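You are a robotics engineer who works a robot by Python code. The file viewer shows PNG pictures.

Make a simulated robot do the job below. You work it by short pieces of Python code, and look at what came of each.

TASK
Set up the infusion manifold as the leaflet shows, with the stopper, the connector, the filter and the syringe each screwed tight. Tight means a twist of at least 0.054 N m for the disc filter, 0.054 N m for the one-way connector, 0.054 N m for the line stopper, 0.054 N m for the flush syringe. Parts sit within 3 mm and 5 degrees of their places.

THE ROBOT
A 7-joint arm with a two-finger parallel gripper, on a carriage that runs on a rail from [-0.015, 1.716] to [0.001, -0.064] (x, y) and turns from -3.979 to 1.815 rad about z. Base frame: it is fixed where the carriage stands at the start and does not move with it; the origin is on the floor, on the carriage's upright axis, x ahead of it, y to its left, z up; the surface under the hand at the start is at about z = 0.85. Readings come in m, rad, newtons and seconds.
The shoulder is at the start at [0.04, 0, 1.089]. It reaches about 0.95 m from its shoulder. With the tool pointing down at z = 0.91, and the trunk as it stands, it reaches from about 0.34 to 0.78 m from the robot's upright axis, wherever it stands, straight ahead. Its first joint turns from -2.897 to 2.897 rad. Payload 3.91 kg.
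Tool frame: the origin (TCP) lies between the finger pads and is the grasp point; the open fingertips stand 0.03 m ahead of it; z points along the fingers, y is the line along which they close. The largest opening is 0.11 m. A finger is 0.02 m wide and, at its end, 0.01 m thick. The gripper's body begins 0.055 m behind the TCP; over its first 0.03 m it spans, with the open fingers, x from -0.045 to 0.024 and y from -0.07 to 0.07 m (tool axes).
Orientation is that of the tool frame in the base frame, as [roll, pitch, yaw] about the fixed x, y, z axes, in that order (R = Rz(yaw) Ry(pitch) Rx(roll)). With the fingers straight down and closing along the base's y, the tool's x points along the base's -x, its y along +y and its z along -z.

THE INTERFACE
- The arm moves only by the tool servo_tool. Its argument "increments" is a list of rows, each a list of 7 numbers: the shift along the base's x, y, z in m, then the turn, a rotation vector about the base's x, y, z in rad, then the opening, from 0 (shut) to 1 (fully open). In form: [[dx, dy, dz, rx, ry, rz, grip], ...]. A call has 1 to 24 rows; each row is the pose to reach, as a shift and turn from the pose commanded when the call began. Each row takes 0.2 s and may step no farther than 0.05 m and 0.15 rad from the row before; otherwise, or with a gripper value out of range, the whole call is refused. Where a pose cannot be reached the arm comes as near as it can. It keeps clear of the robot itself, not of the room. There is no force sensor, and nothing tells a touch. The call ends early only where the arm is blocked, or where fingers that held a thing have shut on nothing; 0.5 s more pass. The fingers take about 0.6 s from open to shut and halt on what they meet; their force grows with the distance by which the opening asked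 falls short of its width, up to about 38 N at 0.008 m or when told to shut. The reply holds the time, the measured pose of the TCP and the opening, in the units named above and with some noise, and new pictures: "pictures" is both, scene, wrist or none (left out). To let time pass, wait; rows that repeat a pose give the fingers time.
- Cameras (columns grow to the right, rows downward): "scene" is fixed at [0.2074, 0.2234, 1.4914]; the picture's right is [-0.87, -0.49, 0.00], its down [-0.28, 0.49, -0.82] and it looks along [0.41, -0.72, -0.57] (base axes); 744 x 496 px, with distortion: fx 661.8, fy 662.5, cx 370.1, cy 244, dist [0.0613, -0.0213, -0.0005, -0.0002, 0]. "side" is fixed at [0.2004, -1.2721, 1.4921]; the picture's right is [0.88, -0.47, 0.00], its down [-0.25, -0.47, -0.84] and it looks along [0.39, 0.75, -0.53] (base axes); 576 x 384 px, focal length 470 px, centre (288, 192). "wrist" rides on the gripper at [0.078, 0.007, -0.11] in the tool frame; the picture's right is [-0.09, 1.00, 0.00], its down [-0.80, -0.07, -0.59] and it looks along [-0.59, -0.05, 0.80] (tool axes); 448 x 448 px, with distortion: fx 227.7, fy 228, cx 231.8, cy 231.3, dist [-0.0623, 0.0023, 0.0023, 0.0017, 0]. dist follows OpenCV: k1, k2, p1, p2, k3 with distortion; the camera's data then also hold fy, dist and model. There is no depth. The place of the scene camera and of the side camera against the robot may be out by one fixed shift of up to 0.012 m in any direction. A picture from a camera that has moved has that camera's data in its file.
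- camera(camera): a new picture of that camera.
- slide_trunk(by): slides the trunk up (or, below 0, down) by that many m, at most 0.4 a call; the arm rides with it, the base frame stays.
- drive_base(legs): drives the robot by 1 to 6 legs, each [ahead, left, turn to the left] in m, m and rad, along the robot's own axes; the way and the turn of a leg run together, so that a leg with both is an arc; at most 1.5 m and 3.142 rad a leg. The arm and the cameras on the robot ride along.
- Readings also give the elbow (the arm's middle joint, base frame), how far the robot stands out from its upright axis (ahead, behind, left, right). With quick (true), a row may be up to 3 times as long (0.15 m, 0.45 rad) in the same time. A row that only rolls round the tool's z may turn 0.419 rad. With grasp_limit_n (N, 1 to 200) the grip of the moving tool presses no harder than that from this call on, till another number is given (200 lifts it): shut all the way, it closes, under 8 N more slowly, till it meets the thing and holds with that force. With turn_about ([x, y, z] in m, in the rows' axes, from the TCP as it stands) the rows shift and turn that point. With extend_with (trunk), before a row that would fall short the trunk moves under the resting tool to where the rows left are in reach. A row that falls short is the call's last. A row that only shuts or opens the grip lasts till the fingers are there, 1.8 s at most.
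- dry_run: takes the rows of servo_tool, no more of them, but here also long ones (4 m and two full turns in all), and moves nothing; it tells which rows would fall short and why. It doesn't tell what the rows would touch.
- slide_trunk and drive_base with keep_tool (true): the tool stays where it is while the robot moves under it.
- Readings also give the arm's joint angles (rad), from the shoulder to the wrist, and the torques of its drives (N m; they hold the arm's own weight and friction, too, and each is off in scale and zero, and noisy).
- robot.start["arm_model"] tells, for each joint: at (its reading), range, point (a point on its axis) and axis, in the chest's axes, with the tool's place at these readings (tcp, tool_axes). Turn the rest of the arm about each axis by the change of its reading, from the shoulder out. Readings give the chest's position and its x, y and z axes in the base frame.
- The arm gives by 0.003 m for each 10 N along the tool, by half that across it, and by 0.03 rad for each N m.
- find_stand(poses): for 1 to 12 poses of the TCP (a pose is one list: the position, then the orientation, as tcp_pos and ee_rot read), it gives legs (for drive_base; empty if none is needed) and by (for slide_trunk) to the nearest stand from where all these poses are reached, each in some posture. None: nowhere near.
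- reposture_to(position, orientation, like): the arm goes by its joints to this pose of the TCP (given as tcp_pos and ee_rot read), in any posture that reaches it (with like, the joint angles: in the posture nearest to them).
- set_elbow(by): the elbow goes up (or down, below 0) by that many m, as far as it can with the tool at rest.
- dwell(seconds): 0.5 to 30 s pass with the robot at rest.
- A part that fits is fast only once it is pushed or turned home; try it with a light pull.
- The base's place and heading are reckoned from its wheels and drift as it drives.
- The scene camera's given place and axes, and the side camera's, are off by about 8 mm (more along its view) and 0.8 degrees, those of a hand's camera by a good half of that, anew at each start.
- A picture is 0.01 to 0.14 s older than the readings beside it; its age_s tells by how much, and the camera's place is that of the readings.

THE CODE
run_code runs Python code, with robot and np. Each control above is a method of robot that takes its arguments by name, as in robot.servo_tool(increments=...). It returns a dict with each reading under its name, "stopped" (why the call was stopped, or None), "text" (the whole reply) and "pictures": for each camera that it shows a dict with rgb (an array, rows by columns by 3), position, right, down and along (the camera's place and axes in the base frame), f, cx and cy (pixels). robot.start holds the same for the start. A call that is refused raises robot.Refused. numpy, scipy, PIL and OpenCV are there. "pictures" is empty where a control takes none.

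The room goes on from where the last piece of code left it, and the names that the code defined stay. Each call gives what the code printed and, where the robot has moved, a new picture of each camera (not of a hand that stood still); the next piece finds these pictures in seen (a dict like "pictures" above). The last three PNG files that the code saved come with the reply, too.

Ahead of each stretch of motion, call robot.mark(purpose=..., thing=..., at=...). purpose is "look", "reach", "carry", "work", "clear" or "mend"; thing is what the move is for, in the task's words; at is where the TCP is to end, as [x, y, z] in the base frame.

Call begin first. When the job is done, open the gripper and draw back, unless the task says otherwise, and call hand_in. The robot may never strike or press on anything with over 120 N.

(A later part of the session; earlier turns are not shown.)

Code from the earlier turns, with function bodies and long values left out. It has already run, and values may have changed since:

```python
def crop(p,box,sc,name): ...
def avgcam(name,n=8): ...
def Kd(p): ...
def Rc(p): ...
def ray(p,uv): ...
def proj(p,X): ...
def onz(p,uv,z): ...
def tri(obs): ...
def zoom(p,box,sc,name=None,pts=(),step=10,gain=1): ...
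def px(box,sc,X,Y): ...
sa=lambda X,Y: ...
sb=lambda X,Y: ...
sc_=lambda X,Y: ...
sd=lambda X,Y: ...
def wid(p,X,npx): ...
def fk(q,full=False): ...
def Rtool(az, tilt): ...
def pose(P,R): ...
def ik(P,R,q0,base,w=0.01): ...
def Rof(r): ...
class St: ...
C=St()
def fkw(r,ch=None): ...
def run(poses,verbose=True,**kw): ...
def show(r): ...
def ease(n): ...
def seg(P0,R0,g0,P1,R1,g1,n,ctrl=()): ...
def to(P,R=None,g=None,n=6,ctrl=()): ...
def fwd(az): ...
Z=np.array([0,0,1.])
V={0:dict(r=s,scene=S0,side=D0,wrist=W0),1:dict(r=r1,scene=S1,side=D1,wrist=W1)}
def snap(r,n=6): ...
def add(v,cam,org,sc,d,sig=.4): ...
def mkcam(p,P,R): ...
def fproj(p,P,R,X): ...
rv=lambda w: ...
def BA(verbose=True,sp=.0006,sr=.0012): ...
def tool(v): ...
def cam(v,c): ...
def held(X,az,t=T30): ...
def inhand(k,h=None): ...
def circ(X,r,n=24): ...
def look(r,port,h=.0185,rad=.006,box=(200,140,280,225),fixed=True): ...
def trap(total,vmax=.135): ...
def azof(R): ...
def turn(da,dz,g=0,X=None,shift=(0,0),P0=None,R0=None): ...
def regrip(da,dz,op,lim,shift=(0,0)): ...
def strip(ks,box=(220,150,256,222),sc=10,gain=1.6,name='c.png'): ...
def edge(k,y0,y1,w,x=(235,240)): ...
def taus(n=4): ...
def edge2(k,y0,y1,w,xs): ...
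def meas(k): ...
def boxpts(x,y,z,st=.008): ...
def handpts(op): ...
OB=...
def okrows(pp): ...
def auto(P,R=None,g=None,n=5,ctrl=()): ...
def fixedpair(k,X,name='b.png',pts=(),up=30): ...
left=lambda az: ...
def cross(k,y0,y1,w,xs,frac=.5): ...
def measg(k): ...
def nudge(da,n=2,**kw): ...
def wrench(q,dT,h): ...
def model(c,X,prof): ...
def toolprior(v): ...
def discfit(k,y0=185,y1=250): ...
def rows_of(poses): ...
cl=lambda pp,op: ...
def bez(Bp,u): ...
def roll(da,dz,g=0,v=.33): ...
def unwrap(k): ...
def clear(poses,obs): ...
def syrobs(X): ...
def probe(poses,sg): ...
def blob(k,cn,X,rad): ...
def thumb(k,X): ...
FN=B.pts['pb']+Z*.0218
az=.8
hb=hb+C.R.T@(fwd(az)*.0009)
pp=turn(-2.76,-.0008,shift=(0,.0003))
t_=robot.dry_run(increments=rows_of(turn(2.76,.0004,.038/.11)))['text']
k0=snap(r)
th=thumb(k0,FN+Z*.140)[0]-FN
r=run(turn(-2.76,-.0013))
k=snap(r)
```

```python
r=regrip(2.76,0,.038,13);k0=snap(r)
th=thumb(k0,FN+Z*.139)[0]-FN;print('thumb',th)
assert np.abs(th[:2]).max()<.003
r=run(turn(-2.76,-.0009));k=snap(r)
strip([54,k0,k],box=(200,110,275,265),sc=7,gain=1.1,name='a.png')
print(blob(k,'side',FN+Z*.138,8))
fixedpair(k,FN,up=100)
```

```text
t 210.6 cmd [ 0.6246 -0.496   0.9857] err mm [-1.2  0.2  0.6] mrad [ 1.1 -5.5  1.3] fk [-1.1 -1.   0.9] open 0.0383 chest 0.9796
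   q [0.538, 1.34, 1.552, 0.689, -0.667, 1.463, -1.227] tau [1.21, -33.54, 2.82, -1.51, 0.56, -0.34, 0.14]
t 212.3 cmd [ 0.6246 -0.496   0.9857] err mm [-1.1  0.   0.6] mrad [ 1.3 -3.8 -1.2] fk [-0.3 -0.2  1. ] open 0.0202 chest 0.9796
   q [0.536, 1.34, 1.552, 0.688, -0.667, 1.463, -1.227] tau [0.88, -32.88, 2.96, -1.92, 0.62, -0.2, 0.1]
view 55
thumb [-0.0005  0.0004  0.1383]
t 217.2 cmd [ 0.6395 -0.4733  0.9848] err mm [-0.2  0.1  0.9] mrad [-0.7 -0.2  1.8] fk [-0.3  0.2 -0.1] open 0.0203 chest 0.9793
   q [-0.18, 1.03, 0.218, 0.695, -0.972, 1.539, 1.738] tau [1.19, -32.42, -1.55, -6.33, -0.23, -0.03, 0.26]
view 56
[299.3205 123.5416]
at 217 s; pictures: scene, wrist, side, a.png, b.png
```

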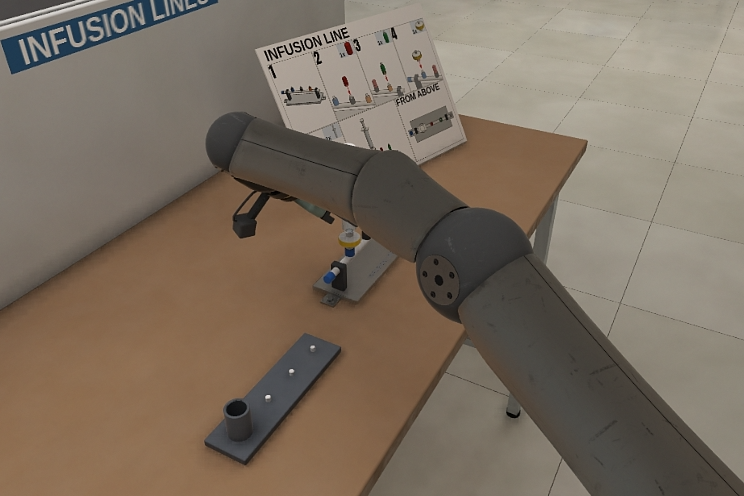

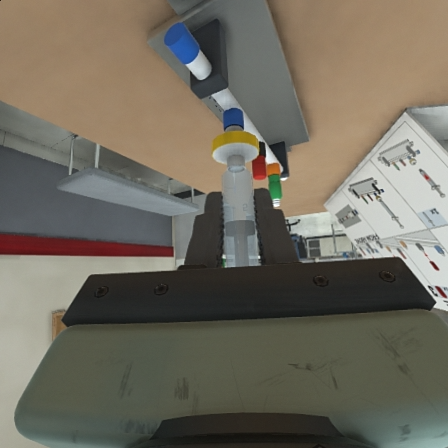

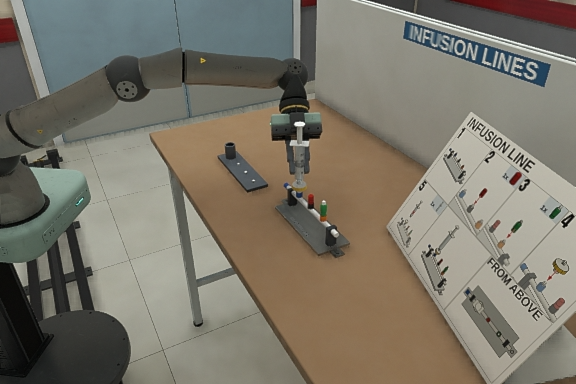

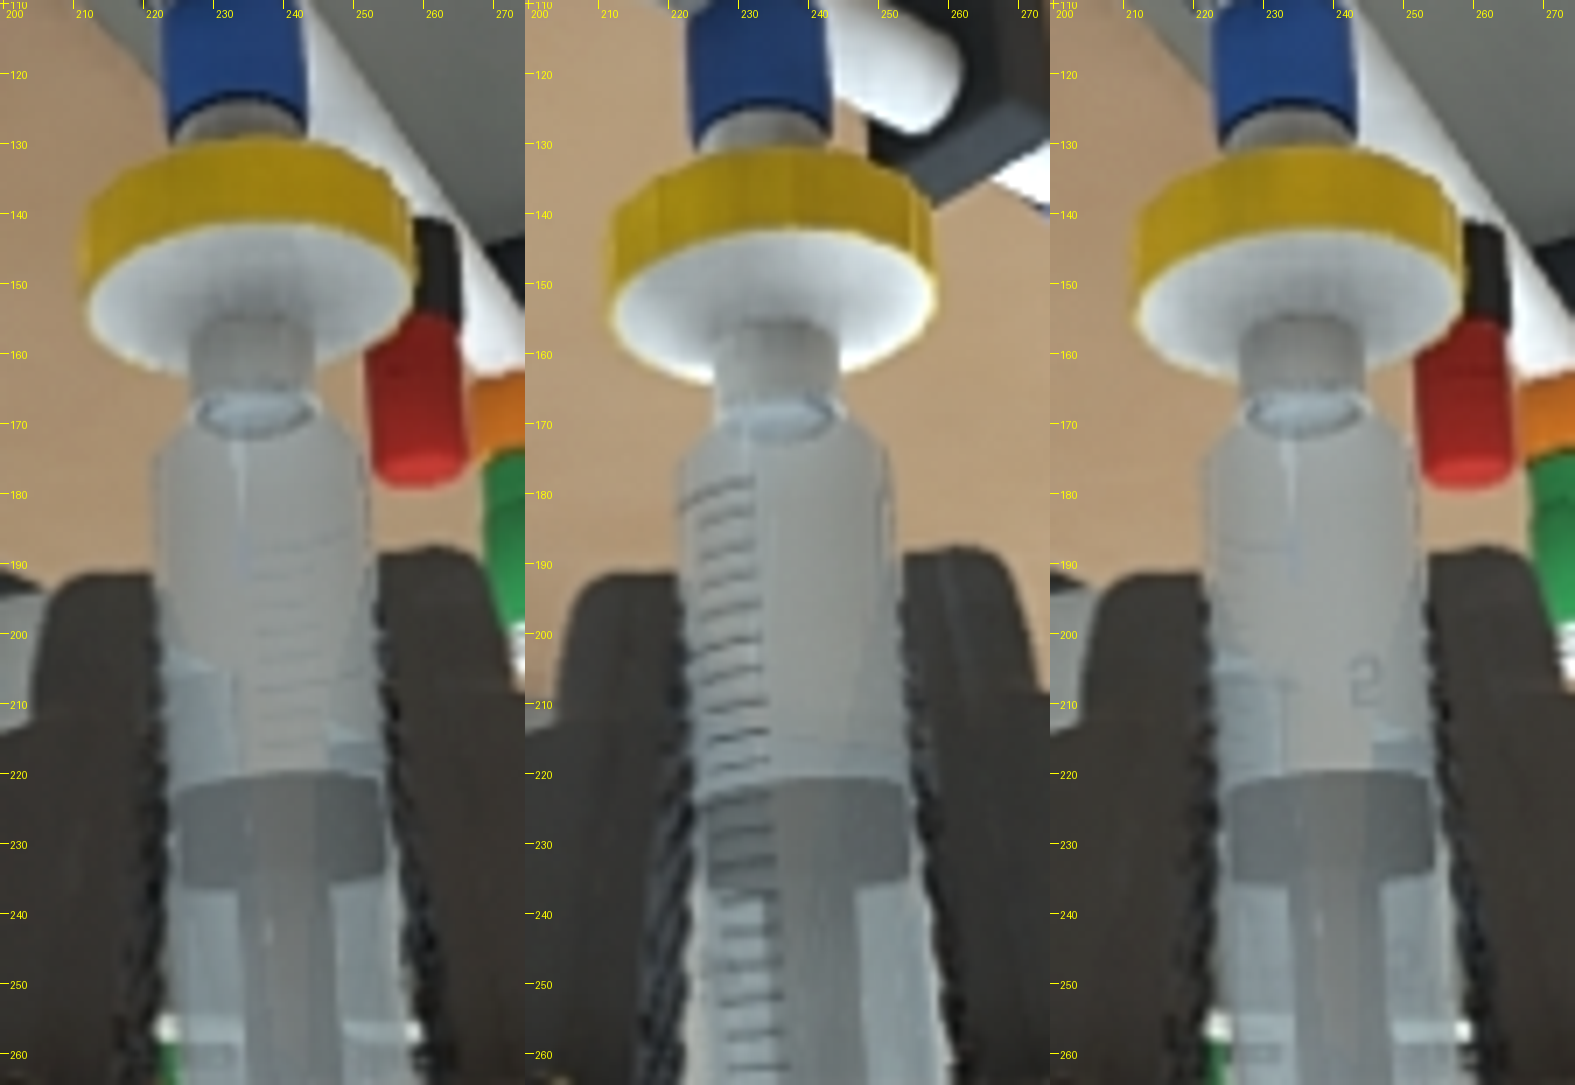

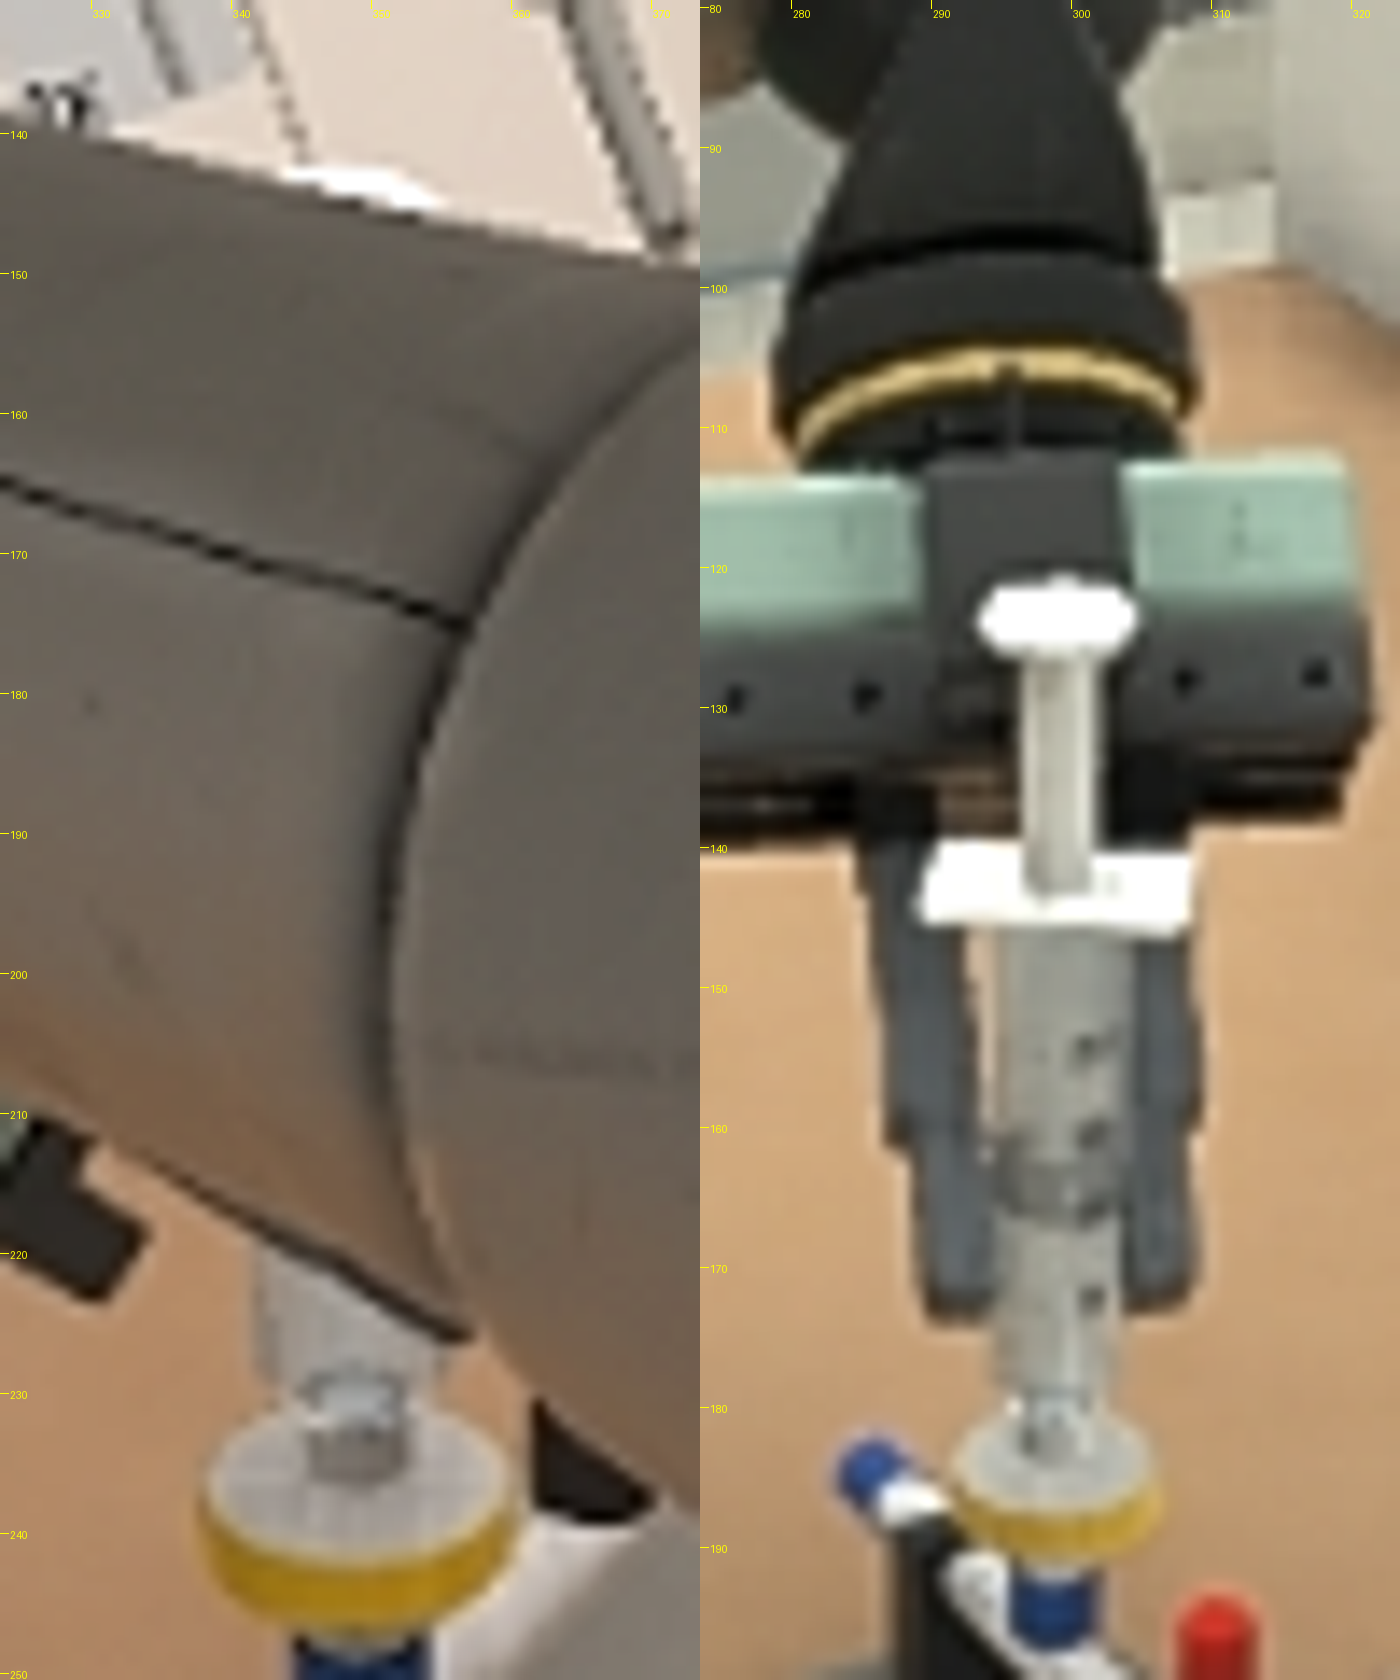

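```python
az=-1.96
Pe=np.array([.60,-.27,1.06])
g_=C.g;C.g=.05/.11
pp=auto(Pe,Rtool(-1.6,np.radians(30)),1.0,n=11,ctrl=[C.P-fwd(az)*.10+Z*.01]);C.g=g_
cc=clear(pp,{**OB,**syrobs(FN-Z*.007)});print(cc)
t_=robot.dry_run(increments=rows_of(pp))['text'];assert t_.startswith('every') and cc['barrel'][0]>.006 and cc['flange'][0]>.006,t_
robot.mark(purpose='clear',thing='flush syringe',at=list(map(float,Pe)))
r=run([(C.P,C.R,.05/.11)]+pp);k=snap(r,10)
print('thumb',thumb(k,FN+Z*.1375)[0]-FN)
zoom(V[k]['scene'],(300,125,425,315),6,'a.png',gain=1.2)
zoom(V[k]['side'],(260,105,360,265),7,'b.png',gain=1.1)
```

```text
{'cup': (0.1381, 'cam'), 'stop': (0.05, 'fing'), 'pb': (0.0417, 'fing'), 'po': (0.0934, 'fing'), 'conn': (0.0819, 'fing'), 'filt': (0.0264, 'fing'), 'fn': (0.0264, 'fing'), 'pins': (0.1149, 'cam'), 'barrel': (0.013, 'body'), 'flange': (0.0145, 'body')}
t 220.2 cmd [ 0.6  -0.27  1.06] err mm [-0.6  0.6 -0.9] mrad [-4.4 -1.2 -4.8] fk [-0.6  0.   0.4] open 0.1088 chest 0.9793
   q [-0.183, 0.539, 0.459, 1.326, -0.77, 1.393, 1.747] tau [0.88, -23.98, -0.81, -7.07, -0.35, 0.11, 0.15]
view 57
thumb [-0.0002 -0.0017  0.1399]
at 220 s; pictures: scene, wrist, side, a.png, b.png
```

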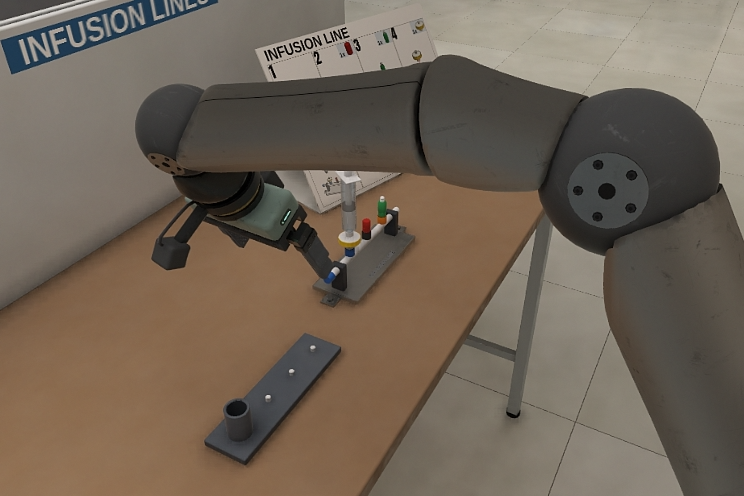

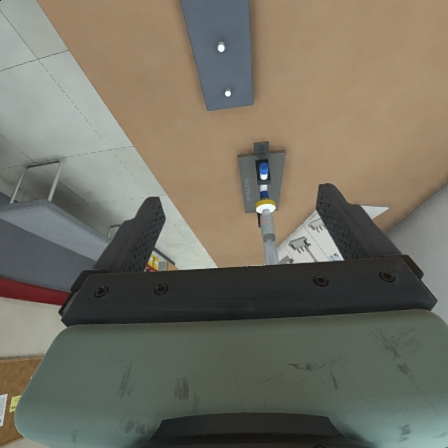

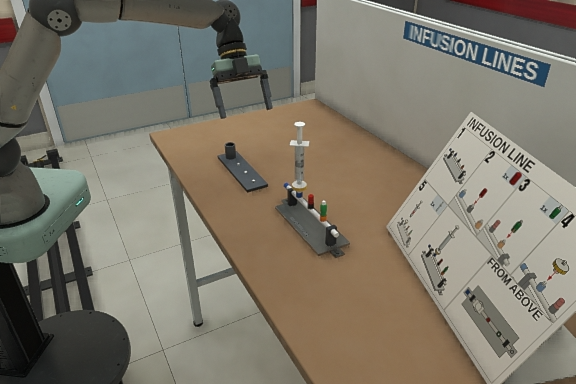

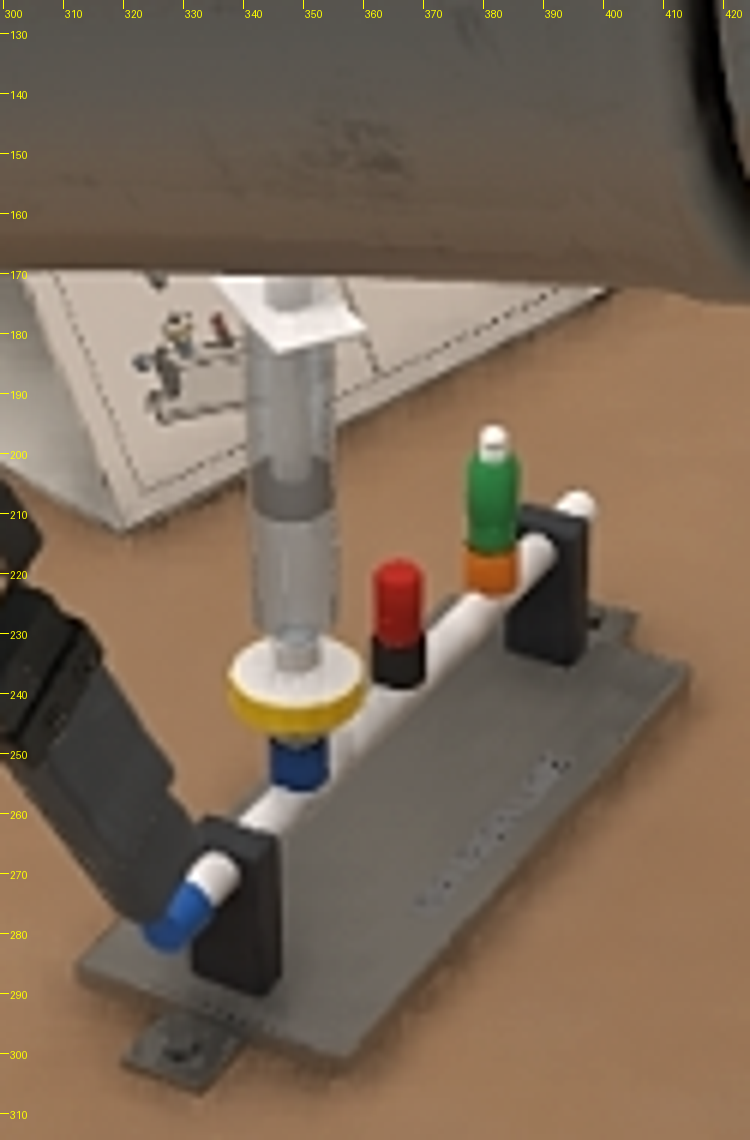

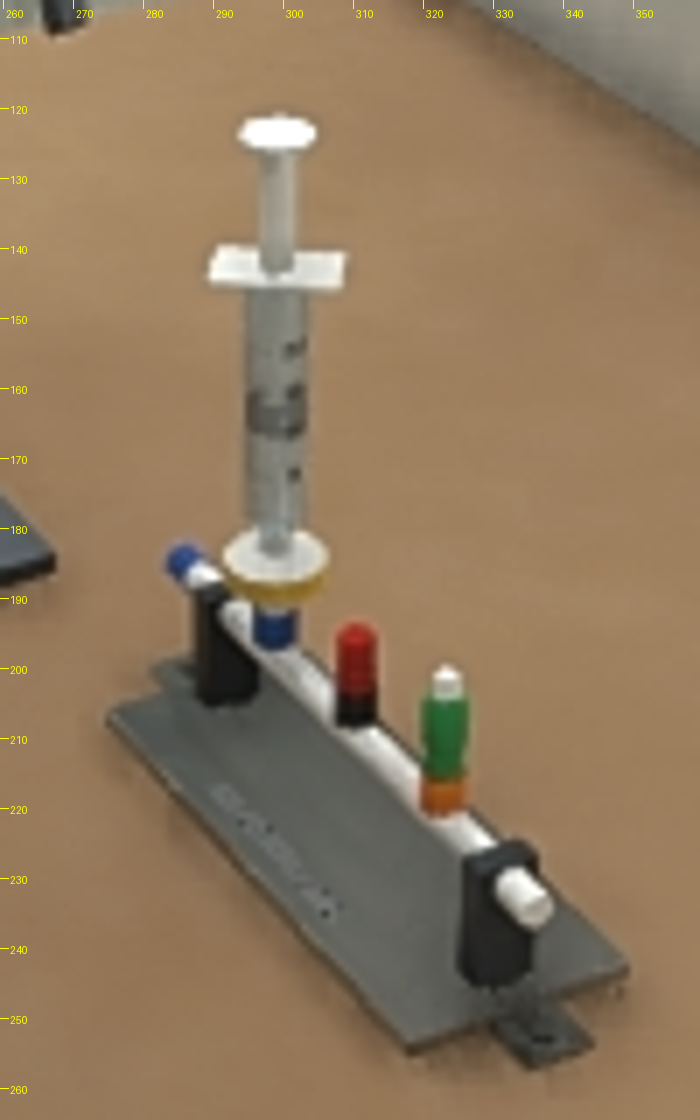

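Request:
hand_in()

```text
Handed in.
```

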